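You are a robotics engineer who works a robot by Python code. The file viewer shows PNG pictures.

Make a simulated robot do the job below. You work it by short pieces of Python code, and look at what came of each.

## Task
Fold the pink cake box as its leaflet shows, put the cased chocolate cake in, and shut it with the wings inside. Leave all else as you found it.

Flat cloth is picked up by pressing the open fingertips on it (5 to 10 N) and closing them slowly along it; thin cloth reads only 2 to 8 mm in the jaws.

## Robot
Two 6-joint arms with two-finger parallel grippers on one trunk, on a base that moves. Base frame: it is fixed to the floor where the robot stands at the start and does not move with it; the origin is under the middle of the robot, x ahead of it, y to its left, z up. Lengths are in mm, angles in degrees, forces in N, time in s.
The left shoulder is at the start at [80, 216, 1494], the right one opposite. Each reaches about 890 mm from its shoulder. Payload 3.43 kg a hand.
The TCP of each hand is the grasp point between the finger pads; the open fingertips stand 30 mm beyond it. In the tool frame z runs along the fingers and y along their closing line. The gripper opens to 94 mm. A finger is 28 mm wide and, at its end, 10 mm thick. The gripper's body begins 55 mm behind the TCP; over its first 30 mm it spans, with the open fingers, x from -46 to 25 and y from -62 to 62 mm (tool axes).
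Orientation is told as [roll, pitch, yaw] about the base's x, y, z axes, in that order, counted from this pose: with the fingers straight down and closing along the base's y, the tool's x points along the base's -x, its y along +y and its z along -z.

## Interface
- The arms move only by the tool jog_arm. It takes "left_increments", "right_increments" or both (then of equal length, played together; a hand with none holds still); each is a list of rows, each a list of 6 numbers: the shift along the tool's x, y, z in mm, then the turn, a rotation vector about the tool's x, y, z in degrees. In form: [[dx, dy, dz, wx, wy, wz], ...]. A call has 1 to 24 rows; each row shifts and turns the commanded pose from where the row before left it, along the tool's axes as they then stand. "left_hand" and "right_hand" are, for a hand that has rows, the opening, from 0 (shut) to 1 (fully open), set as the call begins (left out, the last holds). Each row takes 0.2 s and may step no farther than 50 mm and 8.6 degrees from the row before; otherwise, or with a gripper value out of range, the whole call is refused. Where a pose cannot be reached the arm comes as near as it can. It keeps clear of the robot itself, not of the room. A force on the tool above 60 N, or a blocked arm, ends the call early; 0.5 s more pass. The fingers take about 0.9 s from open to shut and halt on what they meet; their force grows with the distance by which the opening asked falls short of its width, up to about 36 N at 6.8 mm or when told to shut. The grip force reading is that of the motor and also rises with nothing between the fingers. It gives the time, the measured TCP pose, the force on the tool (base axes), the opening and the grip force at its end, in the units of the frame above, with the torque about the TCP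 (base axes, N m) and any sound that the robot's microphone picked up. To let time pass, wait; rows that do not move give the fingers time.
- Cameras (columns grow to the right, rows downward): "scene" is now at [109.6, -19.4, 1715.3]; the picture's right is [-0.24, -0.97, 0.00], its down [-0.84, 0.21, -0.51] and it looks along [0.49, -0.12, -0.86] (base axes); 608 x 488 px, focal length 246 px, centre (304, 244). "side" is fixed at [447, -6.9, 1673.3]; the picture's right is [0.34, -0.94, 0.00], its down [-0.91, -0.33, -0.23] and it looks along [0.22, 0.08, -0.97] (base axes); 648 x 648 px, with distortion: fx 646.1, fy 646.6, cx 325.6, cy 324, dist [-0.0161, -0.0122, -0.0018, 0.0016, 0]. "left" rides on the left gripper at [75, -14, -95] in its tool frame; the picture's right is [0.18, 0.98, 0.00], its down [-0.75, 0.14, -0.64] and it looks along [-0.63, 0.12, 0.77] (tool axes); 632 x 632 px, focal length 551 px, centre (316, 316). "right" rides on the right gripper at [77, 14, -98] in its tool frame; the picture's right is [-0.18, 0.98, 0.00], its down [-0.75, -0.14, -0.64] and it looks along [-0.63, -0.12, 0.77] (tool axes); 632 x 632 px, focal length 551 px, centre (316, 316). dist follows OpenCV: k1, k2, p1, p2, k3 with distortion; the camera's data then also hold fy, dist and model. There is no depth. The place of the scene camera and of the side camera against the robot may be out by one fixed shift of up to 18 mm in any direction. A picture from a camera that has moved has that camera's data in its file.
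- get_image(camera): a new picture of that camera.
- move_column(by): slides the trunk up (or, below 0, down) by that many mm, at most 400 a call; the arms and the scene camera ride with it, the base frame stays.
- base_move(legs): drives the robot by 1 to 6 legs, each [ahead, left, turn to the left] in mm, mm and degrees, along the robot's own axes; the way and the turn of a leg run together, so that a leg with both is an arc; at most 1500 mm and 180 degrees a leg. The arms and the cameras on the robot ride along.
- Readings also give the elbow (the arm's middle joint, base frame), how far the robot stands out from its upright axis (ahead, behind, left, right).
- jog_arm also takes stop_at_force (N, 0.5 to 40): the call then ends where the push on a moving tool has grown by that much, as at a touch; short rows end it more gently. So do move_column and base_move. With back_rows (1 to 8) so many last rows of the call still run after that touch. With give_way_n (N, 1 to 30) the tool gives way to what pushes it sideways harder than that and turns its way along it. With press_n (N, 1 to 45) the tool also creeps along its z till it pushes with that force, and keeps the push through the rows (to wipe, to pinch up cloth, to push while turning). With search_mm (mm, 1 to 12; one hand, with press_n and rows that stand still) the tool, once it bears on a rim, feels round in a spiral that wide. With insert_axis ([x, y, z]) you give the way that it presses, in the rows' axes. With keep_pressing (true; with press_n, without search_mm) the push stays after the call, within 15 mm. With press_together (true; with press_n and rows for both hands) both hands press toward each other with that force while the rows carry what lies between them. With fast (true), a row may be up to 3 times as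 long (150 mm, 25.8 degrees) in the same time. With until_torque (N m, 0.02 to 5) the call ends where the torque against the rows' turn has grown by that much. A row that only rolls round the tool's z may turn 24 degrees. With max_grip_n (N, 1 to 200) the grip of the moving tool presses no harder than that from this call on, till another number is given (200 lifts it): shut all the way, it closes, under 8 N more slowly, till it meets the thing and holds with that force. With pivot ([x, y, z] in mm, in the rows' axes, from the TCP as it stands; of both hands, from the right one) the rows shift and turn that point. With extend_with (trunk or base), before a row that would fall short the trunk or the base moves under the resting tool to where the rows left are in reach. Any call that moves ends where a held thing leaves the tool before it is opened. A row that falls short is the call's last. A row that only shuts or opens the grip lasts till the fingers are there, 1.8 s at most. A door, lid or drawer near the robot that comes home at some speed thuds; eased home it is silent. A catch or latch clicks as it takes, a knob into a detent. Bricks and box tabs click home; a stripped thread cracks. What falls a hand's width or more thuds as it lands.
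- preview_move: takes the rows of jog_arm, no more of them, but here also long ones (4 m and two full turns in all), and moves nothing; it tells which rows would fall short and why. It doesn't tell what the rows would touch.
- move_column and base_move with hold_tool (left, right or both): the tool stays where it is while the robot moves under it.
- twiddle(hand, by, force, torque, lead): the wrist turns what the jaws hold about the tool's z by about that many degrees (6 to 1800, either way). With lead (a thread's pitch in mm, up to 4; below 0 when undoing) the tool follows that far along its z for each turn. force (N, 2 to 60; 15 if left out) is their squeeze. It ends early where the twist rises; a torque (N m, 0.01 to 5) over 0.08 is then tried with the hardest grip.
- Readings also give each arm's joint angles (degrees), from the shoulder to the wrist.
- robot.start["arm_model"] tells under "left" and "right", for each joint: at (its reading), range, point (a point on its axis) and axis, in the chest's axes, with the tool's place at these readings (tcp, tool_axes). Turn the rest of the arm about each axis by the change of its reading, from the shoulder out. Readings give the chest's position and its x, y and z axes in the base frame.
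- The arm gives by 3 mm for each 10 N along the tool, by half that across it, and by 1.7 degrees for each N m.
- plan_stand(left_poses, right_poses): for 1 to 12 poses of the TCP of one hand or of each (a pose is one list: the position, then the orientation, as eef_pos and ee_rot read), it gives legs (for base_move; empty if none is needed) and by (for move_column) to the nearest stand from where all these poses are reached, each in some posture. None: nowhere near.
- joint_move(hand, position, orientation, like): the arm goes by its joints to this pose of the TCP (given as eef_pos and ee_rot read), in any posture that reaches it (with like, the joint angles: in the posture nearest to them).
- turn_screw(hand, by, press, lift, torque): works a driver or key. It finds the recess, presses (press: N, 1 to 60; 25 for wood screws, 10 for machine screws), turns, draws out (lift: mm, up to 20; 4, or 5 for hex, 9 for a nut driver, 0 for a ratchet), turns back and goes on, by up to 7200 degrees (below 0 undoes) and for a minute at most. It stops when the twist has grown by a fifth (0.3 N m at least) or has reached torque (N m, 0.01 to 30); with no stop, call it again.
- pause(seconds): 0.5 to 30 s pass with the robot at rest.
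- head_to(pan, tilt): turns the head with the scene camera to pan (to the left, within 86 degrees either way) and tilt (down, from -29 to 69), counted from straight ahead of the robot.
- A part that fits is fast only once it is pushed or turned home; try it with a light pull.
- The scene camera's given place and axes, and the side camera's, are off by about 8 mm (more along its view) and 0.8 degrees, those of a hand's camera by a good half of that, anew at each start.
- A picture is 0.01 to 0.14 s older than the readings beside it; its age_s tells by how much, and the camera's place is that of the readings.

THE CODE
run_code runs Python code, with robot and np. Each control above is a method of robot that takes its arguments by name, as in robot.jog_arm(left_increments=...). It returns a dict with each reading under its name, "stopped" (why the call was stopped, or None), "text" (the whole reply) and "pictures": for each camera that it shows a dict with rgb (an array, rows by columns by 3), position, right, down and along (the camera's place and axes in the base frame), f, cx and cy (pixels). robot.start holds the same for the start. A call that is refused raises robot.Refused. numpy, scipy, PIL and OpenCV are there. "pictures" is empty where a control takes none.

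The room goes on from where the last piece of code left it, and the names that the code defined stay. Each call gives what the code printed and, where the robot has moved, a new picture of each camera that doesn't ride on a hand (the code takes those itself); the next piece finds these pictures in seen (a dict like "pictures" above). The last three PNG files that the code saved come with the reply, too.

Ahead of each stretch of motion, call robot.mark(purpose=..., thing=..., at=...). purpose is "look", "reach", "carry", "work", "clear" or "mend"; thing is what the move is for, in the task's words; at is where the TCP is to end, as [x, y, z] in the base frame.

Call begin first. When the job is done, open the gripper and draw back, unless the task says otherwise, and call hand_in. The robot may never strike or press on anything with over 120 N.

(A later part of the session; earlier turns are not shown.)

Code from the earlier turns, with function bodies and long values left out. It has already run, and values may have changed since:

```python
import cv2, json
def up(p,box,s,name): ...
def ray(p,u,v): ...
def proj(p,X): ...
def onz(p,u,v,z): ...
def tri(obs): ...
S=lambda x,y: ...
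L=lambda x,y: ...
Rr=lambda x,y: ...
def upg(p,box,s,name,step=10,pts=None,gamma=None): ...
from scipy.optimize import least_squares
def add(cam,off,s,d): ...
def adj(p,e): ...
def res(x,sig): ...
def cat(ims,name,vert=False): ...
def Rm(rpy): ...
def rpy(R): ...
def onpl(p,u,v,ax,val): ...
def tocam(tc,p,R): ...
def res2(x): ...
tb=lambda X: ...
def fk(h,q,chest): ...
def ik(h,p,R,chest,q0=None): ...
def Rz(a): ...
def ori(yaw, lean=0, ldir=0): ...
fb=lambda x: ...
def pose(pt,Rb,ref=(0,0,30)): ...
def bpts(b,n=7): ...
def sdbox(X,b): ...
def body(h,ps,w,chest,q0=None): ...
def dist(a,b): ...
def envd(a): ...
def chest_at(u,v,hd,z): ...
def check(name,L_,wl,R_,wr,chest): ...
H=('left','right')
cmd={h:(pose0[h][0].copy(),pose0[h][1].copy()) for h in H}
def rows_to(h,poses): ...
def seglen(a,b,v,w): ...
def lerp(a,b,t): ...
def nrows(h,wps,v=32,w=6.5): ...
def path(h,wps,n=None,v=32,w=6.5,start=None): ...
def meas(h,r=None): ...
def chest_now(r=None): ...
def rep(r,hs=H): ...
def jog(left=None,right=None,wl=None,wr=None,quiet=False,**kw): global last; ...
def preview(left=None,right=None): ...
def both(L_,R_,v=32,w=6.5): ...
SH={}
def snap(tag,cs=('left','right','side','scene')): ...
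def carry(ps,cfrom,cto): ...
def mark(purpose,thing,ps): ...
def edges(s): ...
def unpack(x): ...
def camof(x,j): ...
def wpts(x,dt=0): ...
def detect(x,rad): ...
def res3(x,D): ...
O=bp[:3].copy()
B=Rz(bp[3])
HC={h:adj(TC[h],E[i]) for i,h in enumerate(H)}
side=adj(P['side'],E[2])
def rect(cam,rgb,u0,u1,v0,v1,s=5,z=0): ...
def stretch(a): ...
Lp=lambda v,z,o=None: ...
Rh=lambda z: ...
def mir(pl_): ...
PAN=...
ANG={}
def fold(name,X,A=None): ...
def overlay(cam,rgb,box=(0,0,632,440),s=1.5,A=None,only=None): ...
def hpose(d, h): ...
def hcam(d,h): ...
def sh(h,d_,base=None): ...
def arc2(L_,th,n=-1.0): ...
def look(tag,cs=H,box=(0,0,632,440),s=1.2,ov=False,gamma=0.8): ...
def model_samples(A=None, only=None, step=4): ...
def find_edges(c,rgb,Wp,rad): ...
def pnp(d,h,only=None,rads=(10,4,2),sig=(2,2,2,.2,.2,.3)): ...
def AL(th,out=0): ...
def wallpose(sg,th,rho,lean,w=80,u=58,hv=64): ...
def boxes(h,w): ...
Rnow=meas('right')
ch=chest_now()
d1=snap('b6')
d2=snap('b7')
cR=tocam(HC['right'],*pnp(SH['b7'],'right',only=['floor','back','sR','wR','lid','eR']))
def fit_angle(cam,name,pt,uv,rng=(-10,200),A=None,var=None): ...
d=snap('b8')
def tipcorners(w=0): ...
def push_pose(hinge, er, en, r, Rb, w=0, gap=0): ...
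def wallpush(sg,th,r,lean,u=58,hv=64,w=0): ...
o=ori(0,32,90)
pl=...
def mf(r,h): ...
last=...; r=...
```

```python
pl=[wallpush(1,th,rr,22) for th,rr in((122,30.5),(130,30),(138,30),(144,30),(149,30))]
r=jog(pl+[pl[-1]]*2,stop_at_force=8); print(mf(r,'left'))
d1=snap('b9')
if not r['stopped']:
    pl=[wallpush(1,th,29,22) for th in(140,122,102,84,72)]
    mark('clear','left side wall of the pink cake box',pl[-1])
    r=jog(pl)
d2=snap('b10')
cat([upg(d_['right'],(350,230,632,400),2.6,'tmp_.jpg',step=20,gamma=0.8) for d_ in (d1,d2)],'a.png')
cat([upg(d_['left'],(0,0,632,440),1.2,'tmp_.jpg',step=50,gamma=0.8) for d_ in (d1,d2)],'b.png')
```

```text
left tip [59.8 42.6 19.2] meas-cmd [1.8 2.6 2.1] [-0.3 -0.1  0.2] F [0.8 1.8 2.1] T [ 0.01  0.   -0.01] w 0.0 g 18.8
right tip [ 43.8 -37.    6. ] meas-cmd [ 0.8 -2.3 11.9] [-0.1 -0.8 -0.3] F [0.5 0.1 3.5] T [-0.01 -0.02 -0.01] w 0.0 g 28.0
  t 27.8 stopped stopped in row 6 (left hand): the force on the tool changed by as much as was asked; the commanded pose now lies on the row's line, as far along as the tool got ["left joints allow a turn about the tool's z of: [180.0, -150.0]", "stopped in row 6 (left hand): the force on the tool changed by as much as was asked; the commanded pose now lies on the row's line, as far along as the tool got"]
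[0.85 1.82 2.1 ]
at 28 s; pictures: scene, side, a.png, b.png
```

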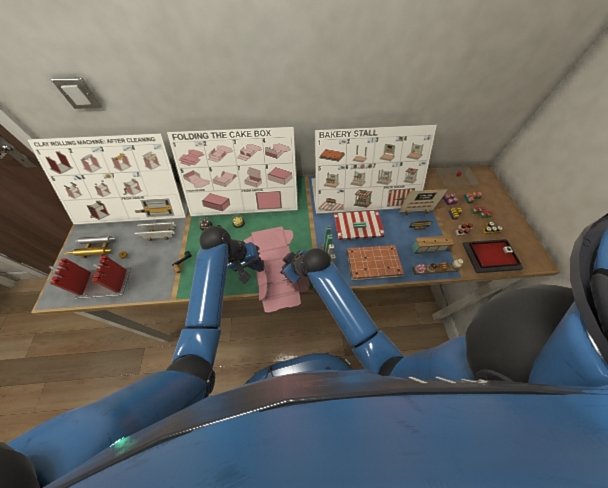

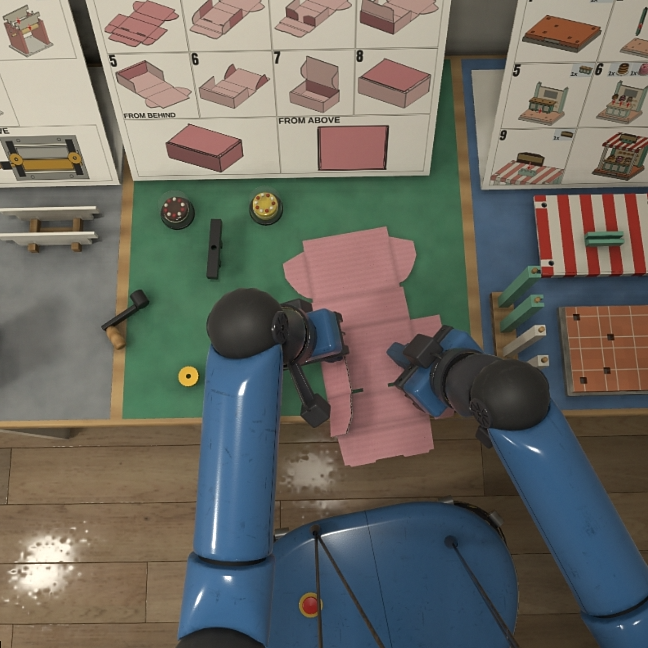

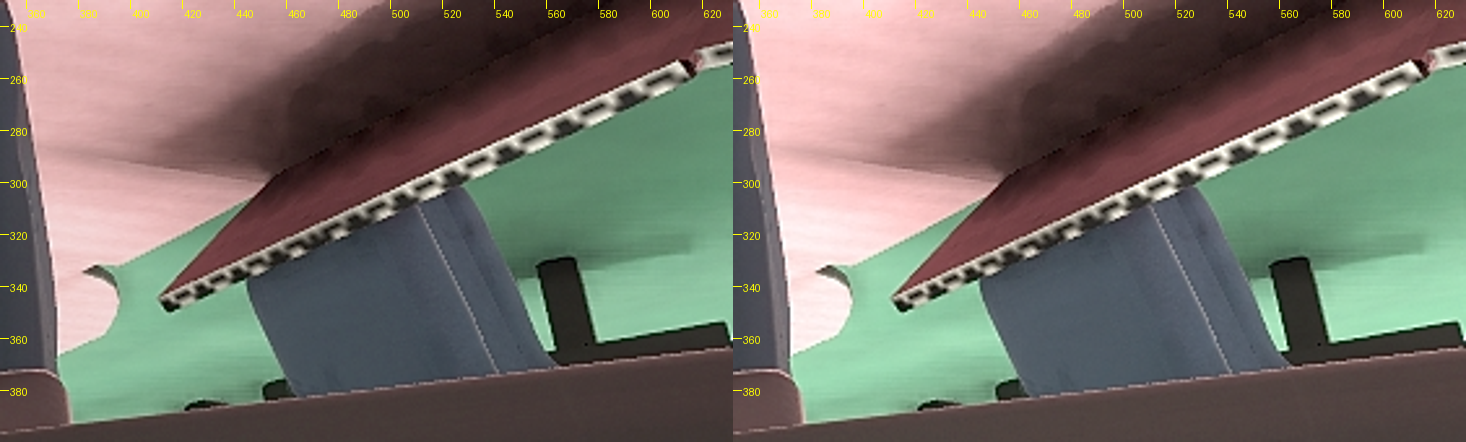

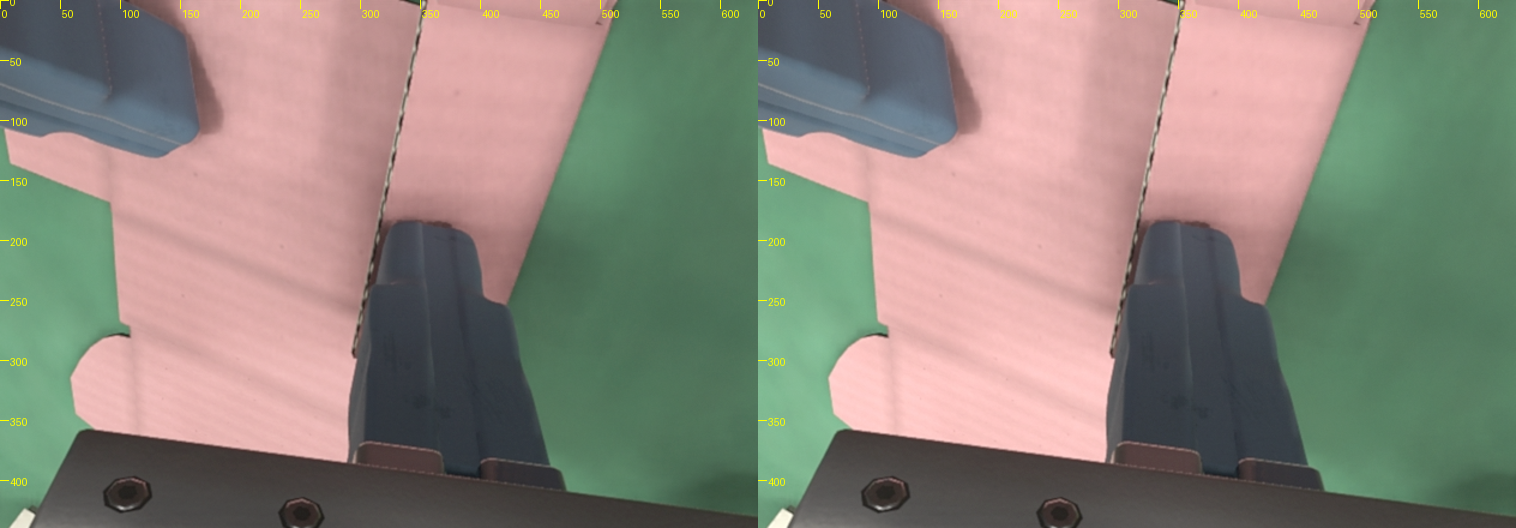

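```python
def resync(h,d=None,k=0.45):
    p,R=hpose(d,h) if d else meas(h); cmd[h]=(p-k*np.array(last[h+'_force']),R)
for h in H: resync(h,SH['b10'])
def locate(d,only,cs=H,rads=(14,5,2),apply=True):
    global O,B
    Ms=model_samples(only=only); e=np.zeros(3+3*len(cs))
    def W(e): return Ms@(B@Rz(e[2])).T+O+B@[e[0],e[1],0]
    def C(e,i):
        if cs[i]=='side': return adj(side,np.r_[e[3+3*i:6+3*i]*0.5,0,0,0]+[0,0,1.2,0,0,0])
        p,R=hpose(d,cs[i]); return tocam(HC[cs[i]],p+e[3+3*i:6+3*i]+OFF[cs[i]],R)
    for rad in rads:
        D=[find_edges(C(e,i),d[c]['rgb'],W(e),rad if c!='side' else max(2,rad//3)) for i,c in enumerate(cs)]
        s=least_squares(lambda e:np.concatenate([((proj(C(e,i),W(e)[I,0])-U)*nn).sum(1)/0.5 for i,(I,U,nn) in enumerate(D)]+[e[3:]/0.8,e[:3]/30]),e,loss='soft_l1'); e=s.x
    print('locate n',[len(x[0]) for x in D],'res',np.median(np.abs(s.fun)).round(2),'move',e[:3].round(2),'cam',e[3:].round(1))
    cams_={c:C(e,i) for i,c in enumerate(cs)}
    if apply: O=O+B@[e[0],e[1],0]; B=B@Rz(e[2])
    return cams_
OFF={'left':B@[-0.2,0.8,1.8],'right':B@[-0.3,-1,0.3]}
def hcam(d,h):
    p,R=hpose(d,h); return tocam(HC[h],p+OFF[h],R)
C=locate(SH['b10'],['floor','back','sR','wR','lid','inner'],('right','side'))
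print(fit_angle(C['right'],'sL',(85.7,104,0),np.array([350+158/2.6,230+296/2.6])))
pl=[wallpush(1,th,29,22) for th in(134,118,100,84,72)]
mark('clear','left side wall of the pink cake box',pl[-1])
r=jog(pl)
d=look('b11')
```

```text
locate n [108, 116] res 0.34 move [ 2.42 -0.72 -0.44] cam [-0.2  0.6  1.8  0.1 -0.3  0.2]
(140.0, 1.3)
left tip [57.2 84.  23.5] meas-cmd [-0.9 -0.1  1.1] [ 0.4 -0.1  0.1] F [-0.3 -0.5  1. ] T [0.01 0.   0.02] w 0.0 g 18.4
right tip [ 41.6 -35.9   6. ] meas-cmd [ 0.6 -0.4  1.3] [-0. -0.  0.] F [ 0.3 -1.5  5.1] T [0.   0.02 0.01] w 0.0 g 27.7
  t 29.9 stopped None ["left joints allow a turn about the tool's z of: [180.0, -160.0]"]
at 30 s; pictures: scene, side, a.png
```

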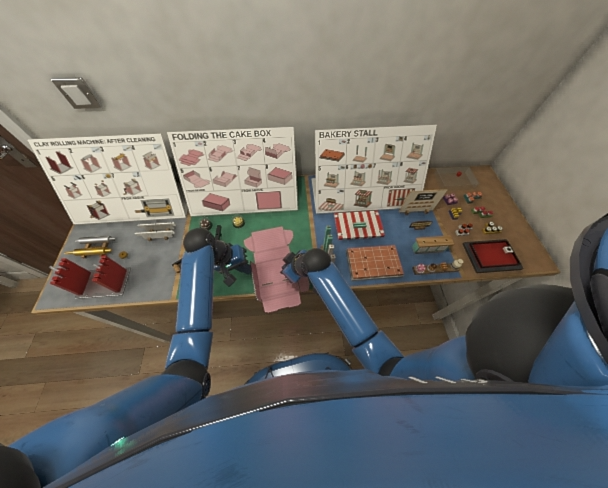

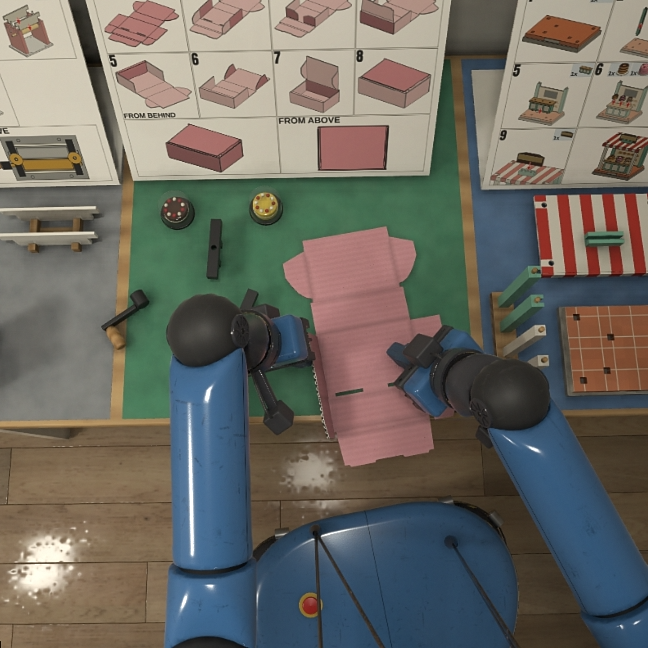

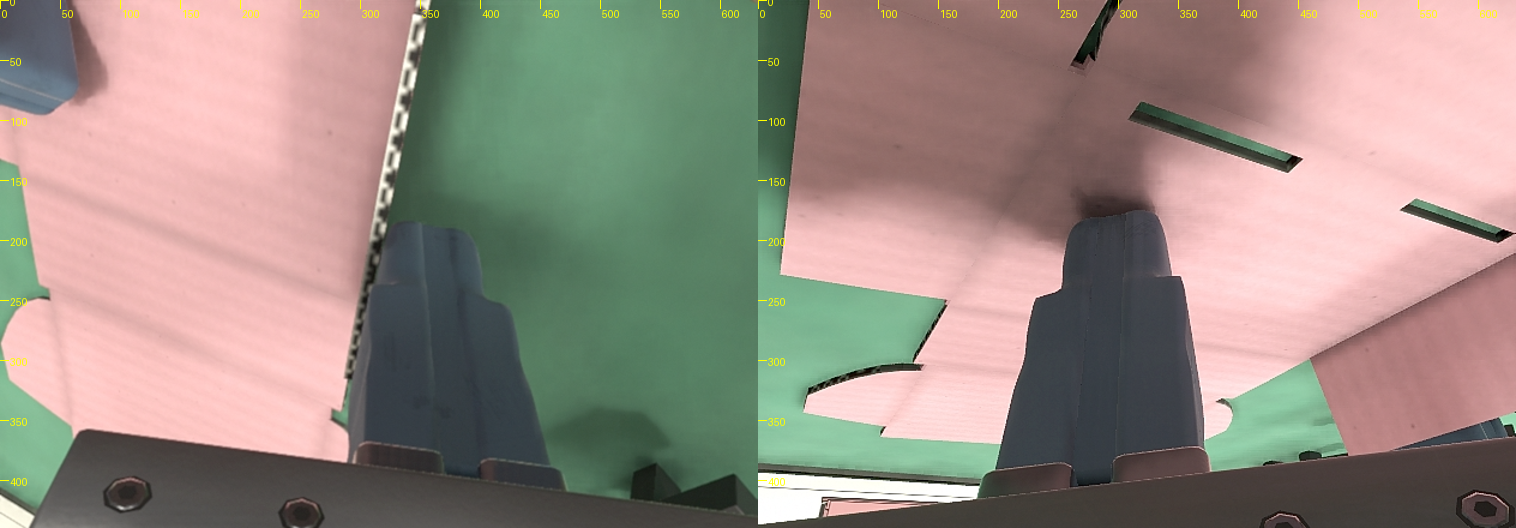

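```python
C=locate(d,['floor','back','sR','wR','lid','inner'],('right','side','left'))
print(fit_angle(C['left'],'sL',(85.7,104,-1.5),np.array([348,377])/1.2))
for a in (70,72,74,76,78):
    q=proj(C['right'],fold('sL',[(85.7,66,0),(85.7,104,0),(30,104,0)],{'sL':a})@B.T+O); print(a,q.ravel())
cat([upg(d['right'],(440,280,632,400),4,'tmp_.jpg',step=20,gamma=0.8),upg(d['left'],(260,160,360,340),5,'tmp_.jpg',step=20,gamma=0.6)],'a.png')
```

```text
locate n [114, 143, 25] res 0.31 move [ 0.08 -0.    0.03] cam [-0.1  0.7  1.8  0.3 -0.2  0.1 -0.6 -0.2  0.4]
(73.5, 2.4)
70 [459.96 300.95 497.13 384.07 621.73 345.44]
72 [459.81 300.87 495.01 384.87 619.62 346.27]
74 [459.65 300.78 492.84 385.57 617.43 346.98]
76 [459.5  300.69 490.6  386.15 615.17 347.55]
78 [459.35 300.59 488.32 386.63 612.83 347.99]
at 30 s; pictures: a.png
```

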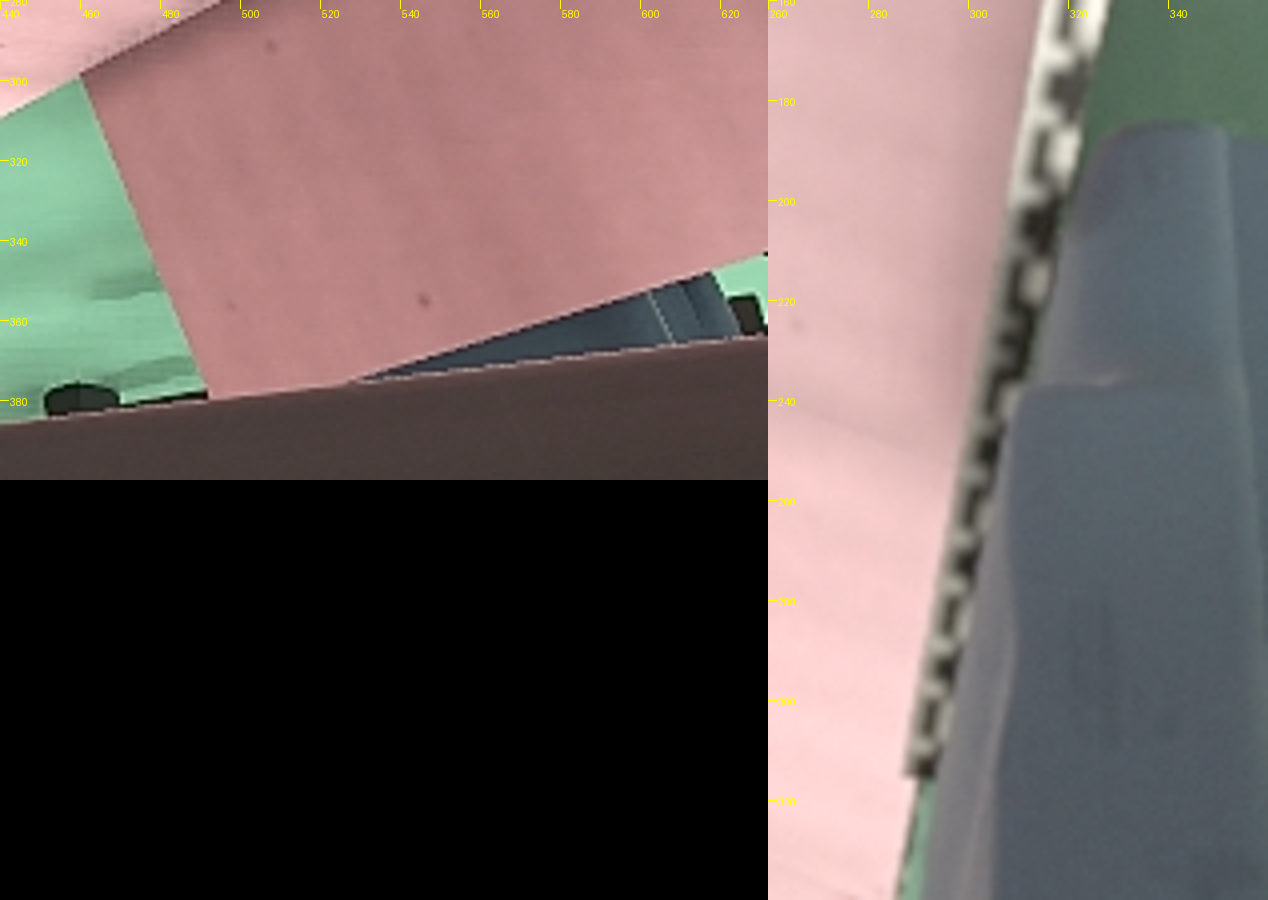

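```python
ANG['sL']=73
def ppts(k,step=5):
    poly=np.array(PAN[k][3],np.float32); out=[]
    for a,b in zip(poly,np.roll(poly,-1,0)): out+=list(np.linspace(a,b,max(2,int(np.linalg.norm(b-a)/3)+1)))
    for u in np.arange(poly[:,0].min(),poly[:,0].max(),step):
        for v in np.arange(poly[:,1].min(),poly[:,1].max(),step):
            if cv2.pointPolygonTest(poly,(float(u),float(v)),False)>0: out.append((u,v))
    return np.c_[np.array(out),np.full(len(out),-1.5)]
PP={k:ppts(k) for k in PAN if k[:2]!='sl'}
def pand(h,ps,w,only,A=None):
    out={}
    for k in only:
        Xl=(fold(k,PP[k],A)@B.T+O-ps[0])@ps[1]; out[k]=round(min(sdbox(Xl,b).min() for b in boxes(h,w))-1.5)
    return out
oLh=ori(-115,30,65); Lh=lambda z,u=66,v=30:pose((u,v,z),oLh,(14,0,30))
def padpush(sg,th,r,lean,u,hv=64,w=80):
    t=np.radians(th); Rb=ori(0,lean,sg*90); er=np.array([0,sg*np.cos(t),np.sin(t)]); en=np.array([0,-sg*np.sin(t),np.cos(t)])
    c=np.array([(0,0,0.5),(0,sg*10,0.5)])@Rb.T
    return pose(np.array((u,sg*hv,-1.5))+r*er-(1.5+(c@en).max())*en,Rb,(0,sg*w/2,30))
uR=26
seqR=[wallpose(-1,*q,u=uR) for q in [(50,35.6,6),(59,35.6,11),(69,36,17),(79,36.5,23),(89,36.5,28),(100,36.3,32),(111,36,35)]]+[padpush(-1,th,36,ln,uR) for th,ln in((123,38),(132,40),(139,41),(143,41))]
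check('start',wallpose(-1,-2,42,2.7,u=uR),80,Rnow,0,ch) if 0 else None
for i,ps in enumerate([wallpose(-1,-2,42,2.7,u=uR)]+seqR): check(i,Lh(0),0,ps,80,ch)
Rp=lambda v,z:pose((uR,v,z),ori(0,2.7,-90),(0,-40,30))
wpl=[pose((60,92,50),ori(-25,24,85)),pose((62,55,62),ori(-60,27,75)),pose((62,30,45),ori(-95,29,68)),Lh(5)]
wpr=[pose((34,-52,30),ori(20,16,230)),Rp(-107,22),Rp(-106.5,5)]
pl,pr=both(wpl,wpr,w=7.5); print(len(pl))
for a,b in list(zip(pl,pr))[1::2]:
    check('sw',a,0,b,80,ch); print(pand('left',a,0,['sL','eL']),pand('right',b,80,['floor','sR']))
```

```text
0: gap 28 | L ('bar1', 32) low 59 q [ -13.   19.   70.   29.  -96. -100.] e0 m19 | R ('rack', 41) low 81 q [-18.   6.  93.   3. -98.  18.] e0 m17
1: gap 21 | L ('bar1', 32) low 59 q [ -13.   19.   70.   29.  -96. -100.] e0 m19 | R ('posts', 54) low 109 q [ -19.    7.   97.    6. -102.   20.] e0 m13
2: gap 22 | L ('bar1', 32) low 59 q [ -13.   19.   70.   29.  -96. -100.] e0 m19 | R ('posts', 47) low 111 q [ -16.    6.   99.   11. -101.   19.] e0 m14
3: gap 26 | L ('bar1', 32) low 59 q [ -13.   19.   70.   29.  -96. -100.] e0 m19 | R ('posts', 39) low 110 q [ -13.    5.  100.   17. -101.   17.] e0 m14
4: gap 26 | L ('bar1', 32) low 59 q [ -13.   19.   70.   29.  -96. -100.] e0 m19 | R ('posts', 30) low 109 q [ -11.    4.  100.   23. -100.   16.] e0 m15
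5: gap 23 | L ('bar1', 32) low 59 q [ -13.   19.   70.   29.  -96. -100.] e0 m19 | R ('posts', 25) low 105 q [ -9.   4. 100.  28. -98.  14.] e0 m17
6: gap 21 | L ('bar1', 32) low 59 q [ -13.   19.   70.   29.  -96. -100.] e0 m19 | R ('posts', 23) low 101 q [ -7.   4.  99.  32. -97.  13.] e0 m18
7: gap 19 | L ('bar1', 32) low 59 q [ -13.   19.   70.   29.  -96. -100.] e0 m19 | R ('posts', 24) low 96 q [ -7.   3.  98.  35. -96.  12.] e0 m19
8: gap 18 | L ('bar1', 32) low 59 q [ -13.   19.   70.   29.  -96. -100.] e0 m19 | R ('posts', 22) low 91 q [ -6.   3.  97.  38. -95.  11.] e0 m20
9: gap 16 | L ('bar1', 32) low 59 q [ -13.   19.   70.   29.  -96. -100.] e0 m19 | R ('posts', 17) low 85 q [ -5.   3.  96.  40. -93.  10.] e0 m22
10: gap 15 | L ('bar1', 32) low 59 q [ -13.   19.   70.   29.  -96. -100.] e0 m19 | R ('posts', 14) low 81 q [ -5.   3.  95.  41. -93.  10.] e0 m22
11: gap 14 | L ('bar1', 32) low 59 q [ -13.   19.   70.   29.  -96. -100.] e0 m19 | R ('posts', 14) low 80 q [ -6.   3.  95.  41. -92.  10.] e0 m23
17
sw: gap 77 | L ('bar1', 59) low 92 q [ -8.   9.  91.  23. -98.   1.] e0 m17 | R ('posts', 31) low 68 q [-17.  -6. 104.  10. -72. -18.] e0 m43
{'sL': 0, 'eL': 41} {'floor': 4, 'sR': 1}
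sw: gap 88 | L ('bar1', 66) low 105 q [  -6.   11.   92.   25. -101.  -14.] e0 m14 | R ('posts', 30) low 81 q [-17.  -4. 104.   9. -78. -13.] e0 m37
{'sL': 16, 'eL': 45} {'floor': 13, 'sR': 7}
sw: gap 76 | L ('bar1', 76) low 108 q [  -8.   12.   91.   26. -102.  -26.] e0 m13 | R ('posts', 30) low 90 q [-16.  -2. 104.   9. -85.  -8.] e0 m30
{'sL': 14, 'eL': 45} {'floor': 22, 'sR': 13}
sw: gap 61 | L ('bar1', 86) low 111 q [  -9.   14.   89.   27. -103.  -38.] e0 m12 | R ('posts', 29) low 99 q [-16.   0. 104.   9. -91.  -3.] e0 m24
{'sL': 13, 'eL': 49} {'floor': 31, 'sR': 19}
sw: gap 48 | L ('bar1', 86) low 110 q [ -10.   15.   86.   28. -103.  -52.] e0 m12 | R ('posts', 32) low 101 q [-17.   2. 102.   7. -94.   3.] e0 m21
{'sL': 16, 'eL': 52} {'floor': 30, 'sR': 19}
sw: gap 38 | L ('bar1', 84) low 104 q [ -11.   16.   83.   29. -102.  -66.] e0 m13 | R ('posts', 36) low 103 q [-17.   3. 101.   5. -97.   9.] e0 m18
{'sL': 22, 'eL': 54} {'floor': 28, 'sR': 20}
sw: gap 31 | L ('bar1', 71) low 97 q [ -12.   18.   79.   29. -101.  -80.] e0 m14 | R ('posts', 39) low 105 q [ -17.    5.   98.    3. -100.   15.] e0 m15
{'sL': 28, 'eL': 59} {'floor': 26, 'sR': 21}
sw: gap 31 | L ('bar1', 44) low 70 q [-13.  19.  73.  29. -97. -96.] e0 m18 | R ('posts', 41) low 97 q [ -18.    6.   95.    3. -101.   18.] e0 m14
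{'sL': 19, 'eL': 59} {'floor': 15, 'sR': 11}
at 30 s; pictures: none, as the robot has not moved
```

```python
uR=23; Lh=lambda z,u=67,v=31:pose((u,v,z),oLh,(14,0,30))
seqR=[wallpose(-1,*q,u=uR) for q in [(50,35.6,6),(59,35.6,11),(69,36,17),(79,36.5,23),(89,36.5,28),(100,36.3,31),(111,36,33)]]+[padpush(-1,th,36,ln,uR) for th,ln in((123,35),(132,36),(139,37),(143,37))]
for i,ps in enumerate(seqR[-4:]): check(i,Lh(0),0,ps,80,ch)
wpl=[pose((60,95,50),ori(-20,24,85)),pose((62,55,62),ori(-60,27,75)),pose((62,30,45),ori(-95,29,68)),Lh(5)]
wpr=[sh('right',(-2,-3,14)),pose((32,-54,32),ori(20,16,230)),Rp(-107,22),Rp(-106.5,5)]
pl,pr=both(wpl,wpr,w=7.7)
pl+=[Lh(z) for z in(-1,-6,-10,-10,-10)]; pr+=[Rp(-106,z) for z in(1,-1.5,-2.5,-2.5,-2.5)]
print(len(pl)); pv=preview(pl,pr)
if 'every row' in pv['text']:
    mark('reach','right side wall of the pink cake box',pr[-1])
    r=jog(pl,pr,wr=80); print(mf(r,'left'),mf(r,'right'))
    d=look('c1')
    p,R=pnp(d,'right',only=['floor','back','sR','wR','lid','eR']); print('pad tip',tb(p+R@[14,-40.2,30]),tb(p+R@[-14,-40.2,30]),'inner',tb(p+R@[0,40.2,30]))
```

```text
0: gap 17 | L ('bar1', 32) low 59 q [ -13.   19.   70.   29.  -96. -101.] e0 m19 | R ('posts', 29) low 94 q [ -8.   3.  98.  35. -95.  13.] e0 m20
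1: gap 14 | L ('bar1', 32) low 59 q [ -13.   19.   70.   29.  -96. -101.] e0 m19 | R ('posts', 29) low 89 q [ -8.   3.  97.  36. -94.  13.] e0 m21
2: gap 13 | L ('bar1', 32) low 59 q [ -13.   19.   70.   29.  -96. -101.] e0 m19 | R ('posts', 26) low 85 q [ -8.   3.  97.  37. -93.  12.] e0 m22
3: gap 13 | L ('bar1', 32) low 59 q [ -13.   19.   70.   29.  -96. -101.] e0 m19 | R ('posts', 27) low 84 q [ -8.   3.  96.  37. -93.  12.] e0 m22
21
PREVIEW ['every row is in reach']
left tip [59.4 20.6  6.2] meas-cmd [-2.4  0.5  9.2] [-0.  -0.  -0.3] F [-3.7  1.8 21.7] T [-0.03  0.18 -0.03] w 0.0 g 18.4
right tip [ 24.1 -65.9   0.3] meas-cmd [1.1 0.2 1. ] [-0.1  0.1 -0. ] F [0.6 0.2 0.8] T [ 0.01 -0.01  0.01] w 79.7 g 0.1
  t 34.9 stopped None ['left_mean force: [-4.44, -1.07, 22.08]', 'right_mean force: [0.17, -0.07, -0.28]', "left joints allow a turn about the tool's z of: [70.0, -270.0]", "right joints allow a turn about the tool's z of: [150.0, -190.0]"]
[-4.38  1.31 22.08] [ 0.11 -0.15 -0.28]
right pnp n 53 res 0.41 shift [0.41 0.49 1.06] [-0.01 -0.01 -0.04]
pad tip [  10.35 -105.15    0.1 ] [  38.35 -105.21    0.03] inner [ 24.5  -24.87   3.83]
at 35 s; pictures: scene, side, a.png
```

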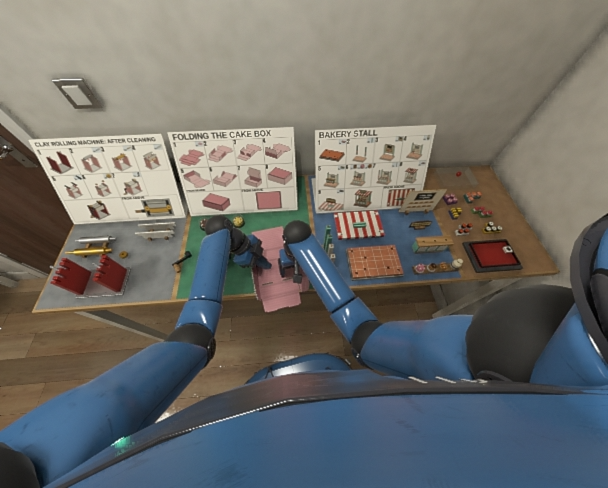

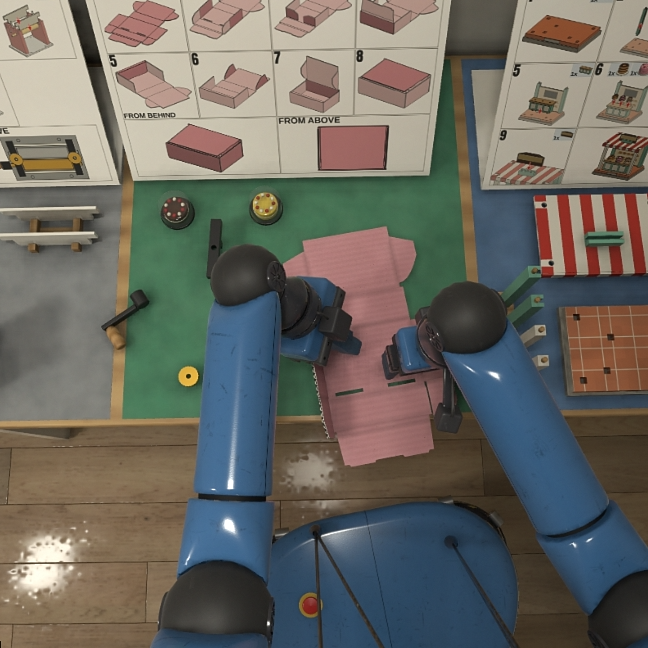

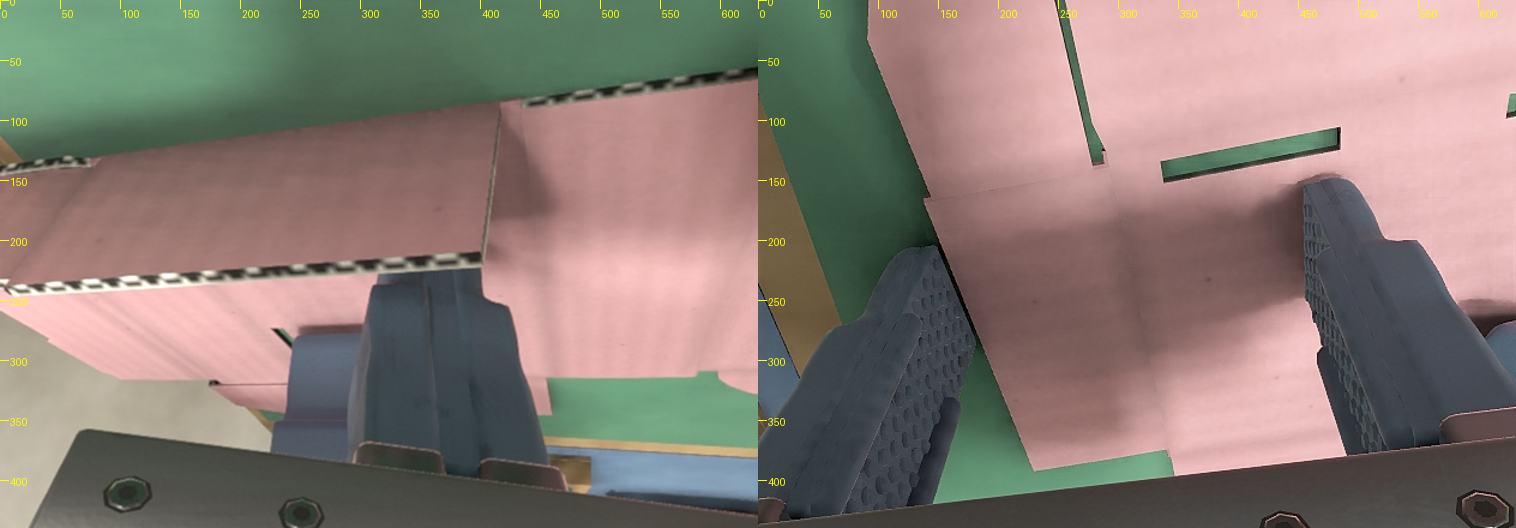

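```python
cmd['right']=sh('right',(1.2,0.6,1.85))
pr=[Rp(-105.5,-2),Rp(-105.3,-3.2)]
r=jog(None,pr+[pr[-1]]*2,quiet=True); f=mf(r,'right'); print(f,np.array(r['right_torque'])@B)
z0=-3.2 if f[2]>0.8 else -4.2
pr=[Rp(v,z0) for v in(-104,-101,-98.3)]
mark('work','right side wall of the pink cake box',seqR[-1])
r=jog(None,pr)
d=snap('c2',('right',)); p,R=pnp(d,'right',only=['floor','back','sR','wR','lid','eR']); print('pad tip',tb(p+R@[0,-40.8,30]))
if r['right_grip_force']>3.5:
    baseR=cmd['right']
    def AR(th,out=0):
        a=arc2(40,th,0)-arc2(40,0,0); return sh('right',(0,-a[0]-out,a[1]),baseR)
    r=jog(None,[AR(t,o) for t,o in ((2,0),(6,0),(12,0),(18,0),(25,0),(33,0.5),(40,1.5))])
d=look('c3')
```

```text
[0.66 0.23 2.88] [-0.12  0.01  0.01]
left tip [59.5 20.5  6.2] meas-cmd [-2.3  0.4  9.2] [ 0.1  0.  -0.3] F [-3.7  4.2 21.7] T [0.11 0.19 0.02] w 0.0 g 18.8
right tip [ 23.6 -64.3  -2. ] meas-cmd [ 0.6 -5.5 -0.6] [-0.9 -0.1 -0.1] F [ 1.7 -9.9  2.9] T [-0.36 -0.01  0.05] w 80.3 g 4.0
  t 36.6 stopped None ["right joints allow a turn about the tool's z of: [150.0, -190.0]"]
right pnp n 53 res 0.41 shift [-0.36  0.67  1.6 ] [-0.05 -0.03  0.02]
pad tip [  23.29 -103.81   -0.88]
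left tip [60.5 20.9  6.3] meas-cmd [-1.2  0.9  9.2] [-0.1  0.  -0.3] F [-3.   1.8 21.6] T [-0.    0.15 -0.03] w 0.0 g 18.9
right tip [ 23.  -51.4  23.4] meas-cmd [-0.  -0.9 -1. ] [ 0.  -0.   0.1] F [ 0.1  0.2 -1.2] T [ 0.02 -0.   -0.01] w 79.5 g 0.1
  t 38.5 stopped None ["right joints allow a turn about the tool's z of: [150.0, -190.0]"]
at 38 s; pictures: scene, side, a.png
```

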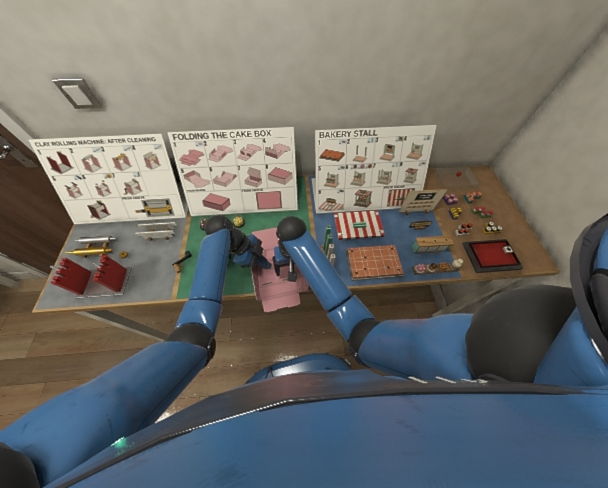

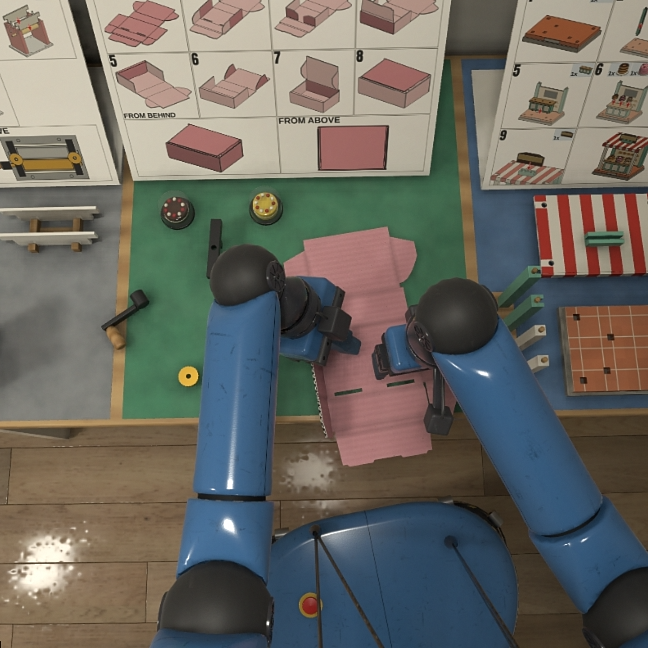

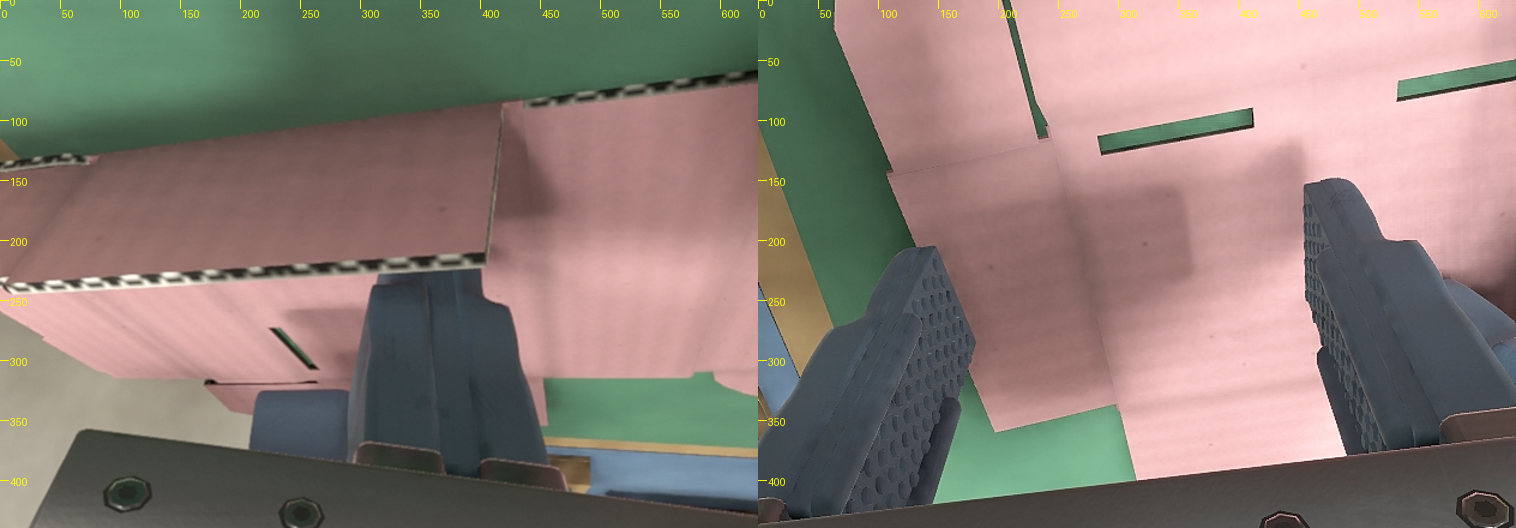

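```python
C=locate(d,['floor','back','wR','lid','inner','front'],('right','side'),rads=(14,8,4,2))
print(fit_angle(C['right'],'sR',(85.7,-104,0),np.array([995-758,432])/1.2),fit_angle(C['right'],'sR',(1.2,-104,0),np.array([886-758,174])/1.2),fit_angle(hcam(d,'left'),'sR',(85.7,-104,0),np.array([548,425])/1.2))
for u_ in (23,35,45):
    check(u_,Lh(0),0,padpush(-1,143,36,37,u_),80,ch); check(u_,Lh(0),0,wallpose(-1,50,35.6,8,u=u_),80,ch)
    check(u_,Lh(0),0,padpush(-1,143,36,30,u_,w=30),30,ch)
```

```text
locate n [46, 136] res 0.2 move [-0.06  1.19 -0.62] cam [-0.3  2.   1.6  0.1 -0.4  0.1]
(6.5, 0.4) (4.0, 2.2) (7.5, 3.6)
23: gap 13 | L ('bar1', 32) low 59 q [ -13.   20.   70.   29.  -96. -101.] e0 m19 | R ('posts', 27) low 84 q [ -8.   3.  97.  37. -92.  13.] e0 m23
23: gap 25 | L ('bar1', 32) low 59 q [ -13.   20.   70.   29.  -96. -101.] e0 m19 | R ('posts', 50) low 109 q [ -18.    6.   99.    8. -102.   20.] e0 m13
23: gap 29 | L ('bar1', 32) low 59 q [ -13.   20.   70.   29.  -96. -101.] e0 m19 | R ('posts', 24) low 78 q [ -9.   3.  96.  30. -93.  13.] e0 m22
35: gap 9 | L ('bar1', 32) low 59 q [ -13.   20.   70.   29.  -96. -101.] e0 m19 | R ('posts', 29) low 84 q [ -8.   5.  94.  37. -92.  12.] e0 m23
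35: gap 20 | L ('bar1', 32) low 59 q [ -13.   20.   70.   29.  -96. -101.] e0 m19 | R ('posts', 52) low 109 q [ -17.    7.   96.    8. -101.   20.] e0 m14
35: gap 25 | L ('bar1', 32) low 59 q [ -13.   20.   70.   29.  -96. -101.] e0 m19 | R ('posts', 26) low 78 q [ -9.   5.  94.  30. -93.  12.] e0 m22
45: gap 5 | L ('bar1', 32) low 59 q [ -13.   20.   70.   29.  -96. -101.] e0 m19 | R ('posts', 29) low 84 q [ -8.   6.  92.  37. -92.  12.] e0 m23
45: gap 17 | L ('bar1', 32) low 59 q [ -13.   20.   70.   29.  -96. -101.] e0 m19 | R ('posts', 53) low 109 q [ -17.    9.   94.    8. -101.   19.] e0 m14
45: gap 21 | L ('bar1', 32) low 59 q [ -13.   20.   70.   29.  -96. -101.] e0 m19 | R ('posts', 27) low 78 q [ -8.   6.  92.  30. -93.  12.] e0 m22
at 38 s; pictures: none, as the robot has not moved
```

```python
uR=42; W=40
Rp=lambda v,z:pose((uR,v,z),ori(0,5,-90),(0,-W/2,30))
pr=[Rp(-88,20),Rp(-104,13),Rp(-108,5),Rp(-107,-0.5),Rp(-105,-2),Rp(-102,-2)]+[wallpose(-1,th,rho,5,W,uR) for th,rho in((0,35.2),(5,35.2),(12,35.2),(20,35.2),(29,35.3),(40,35.5))]
pl=[sh('left',(0,0,-2)),sh('left',(0,0,-3.5))]
mark('mend','right side wall of the pink cake box',pr[-1])
r=jog(pl,pr,wr=W)
d=snap('c4',('right',))
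if abs((np.array(r['right_force'])@B)[1])>1.5:
    pr=[wallpose(-1,*q,W,uR) for q in [(50,35.6,8),(60,35.6,12),(70,36,17),(80,36.3,22),(90,36.3,26),(100,36.3,29),(111,36,31)]]+[padpush(-1,th,36,ln,uR,w=W) for th,ln in((123,32),(132,33),(139,33),(143,33))]
    mark('work','right side wall of the pink cake box',pr[-1])
    r=jog(None,pr+[pr[-1]]*2); print(mf(r,'right'))
d=look('c5')
```

```text
left tip [60.5 20.4  6.2] meas-cmd [-1.1  0.9 12.6] [-0.1  0.  -0.3] F [-5.6  2.6 27.7] T [ 0.04  0.24 -0.02] w 0.0 g 18.9
right tip [ 40.  -72.3  22.3] meas-cmd [-2.  -0.9 -0.7] [-0.4 -0.   0.1] F [ 0.7 -4.1  0.9] T [-0.13  0.01  0.04] w 40.8 g 2.4
  t 41.2 stopped None ["left joints allow a turn about the tool's z of: [70.0, -270.0]", "right joints allow a turn about the tool's z of: [150.0, -190.0]"]
left tip [60.7 20.4  6.2] meas-cmd [-1.   1.  12.6] [-0.1 -0.  -0.3] F [-5.3  2.4 27.5] T [-0.02  0.23 -0.02] w 0.0 g 18.3
right tip [ 41.7 -22.   33.8] meas-cmd [-0.5 -2.1  1.3] [-0.4 -0.2 -0.1] F [ 0.6 -3.1  2.7] T [-0.14 -0.02  0.02] w 40.4 g 0.8
  t 43.9 stopped None ['left_mean force: [-5.77, -0.56, 27.97]', 'right_mean force: [2.25, -2.59, 3.62]', "right joints allow a turn about the tool's z of: [160.0, -180.0]"]
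[ 0.68 -3.36  3.62]
at 44 s; pictures: scene, side, a.png
```

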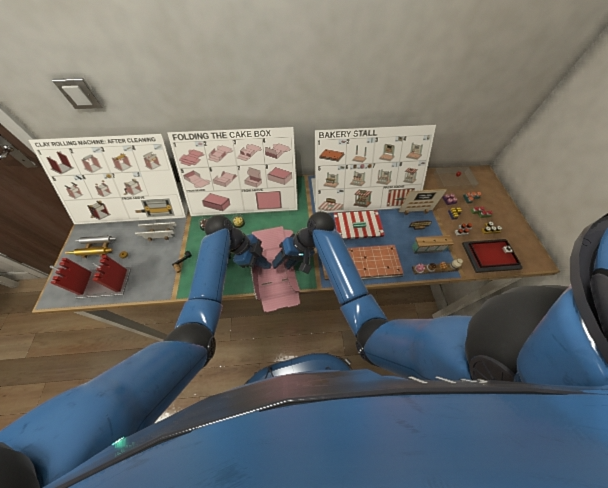

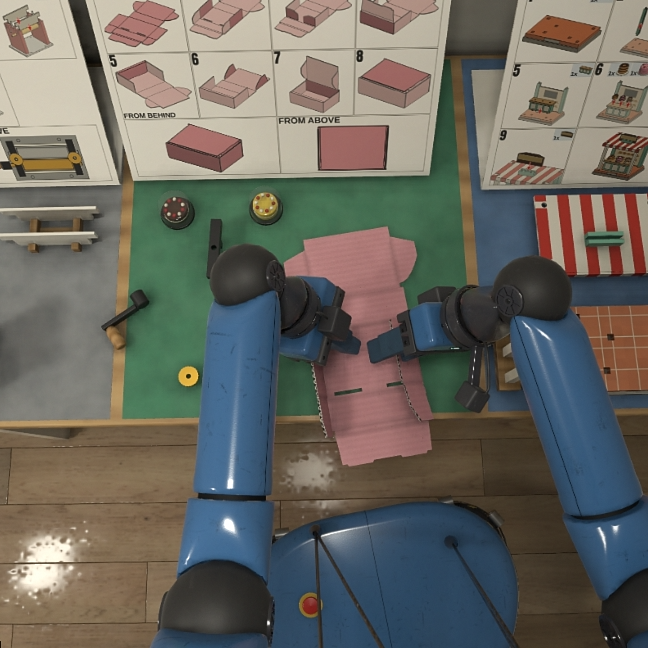

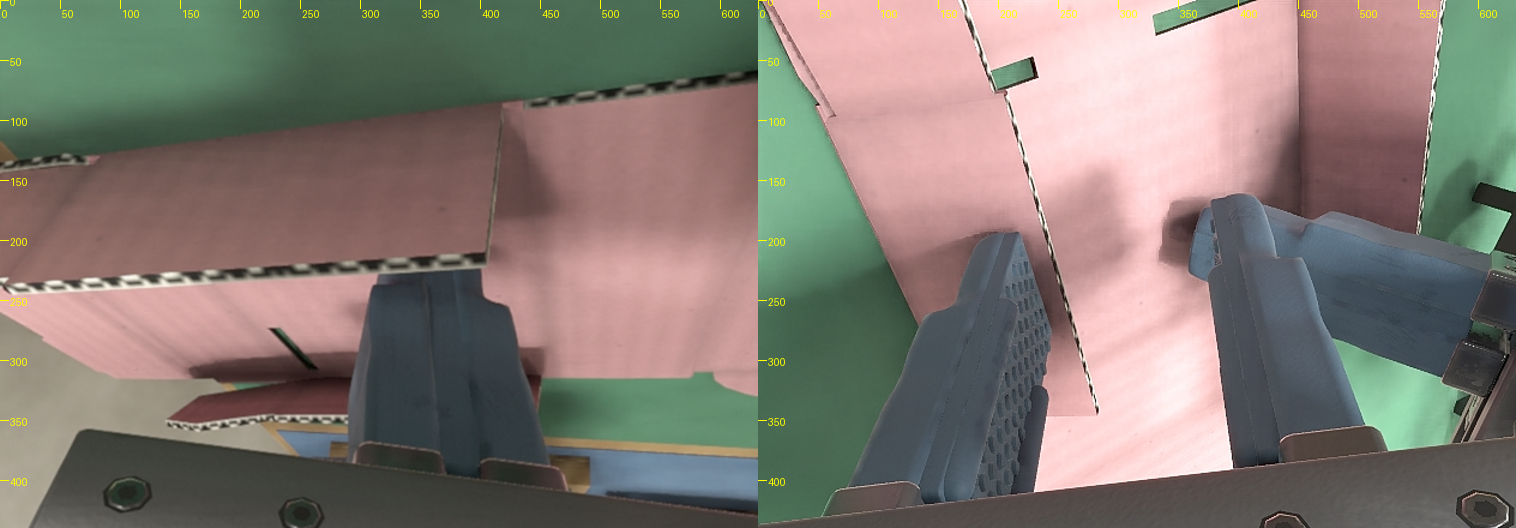

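```python
OFF['right']=B@[-0.2,0.2,1.5]
C=locate(d,['floor','wR','lid','inner'],('right','side'),rads=(10,4,2))
print('sR',fit_angle(C['right'],'sR',(85.7,-104,-3),np.array([1096-758,414])/1.2),fit_angle(C['right'],'sR',(1.2,-104,-3),np.array([1005-758,95])/1.2))
print('sL',fit_angle(hcam(d,'left'),'sL',(85.7,104,0),np.array([488,267])/1.2),fit_angle(hcam(d,'left'),'sL',(1.2,104,0),np.array([12,293])/1.2))
ANG['sR']=138
cat([overlay(hcam(d,h),d[h]['rgb'],s=1.2,only=['sL','sR','eL','eR','slL','slR']) for h in H],'a.png')
overlay(C['side'],d['side']['rgb'],(290,330,460,480),6,only=['sL','sR','eL','eR']).save('b.png')
```

```text
locate n [17, 110] res 0.19 move [ 0.15  0.3  -0.06] cam [ 0.5  0.5  0.4 -0.2 -0.2 -0.3]
sR (139.0, 1.7) (140.5, 0.5)
sL (74.5, 9.4) (73.5, 6.0)
at 44 s; pictures: a.png, b.png
```

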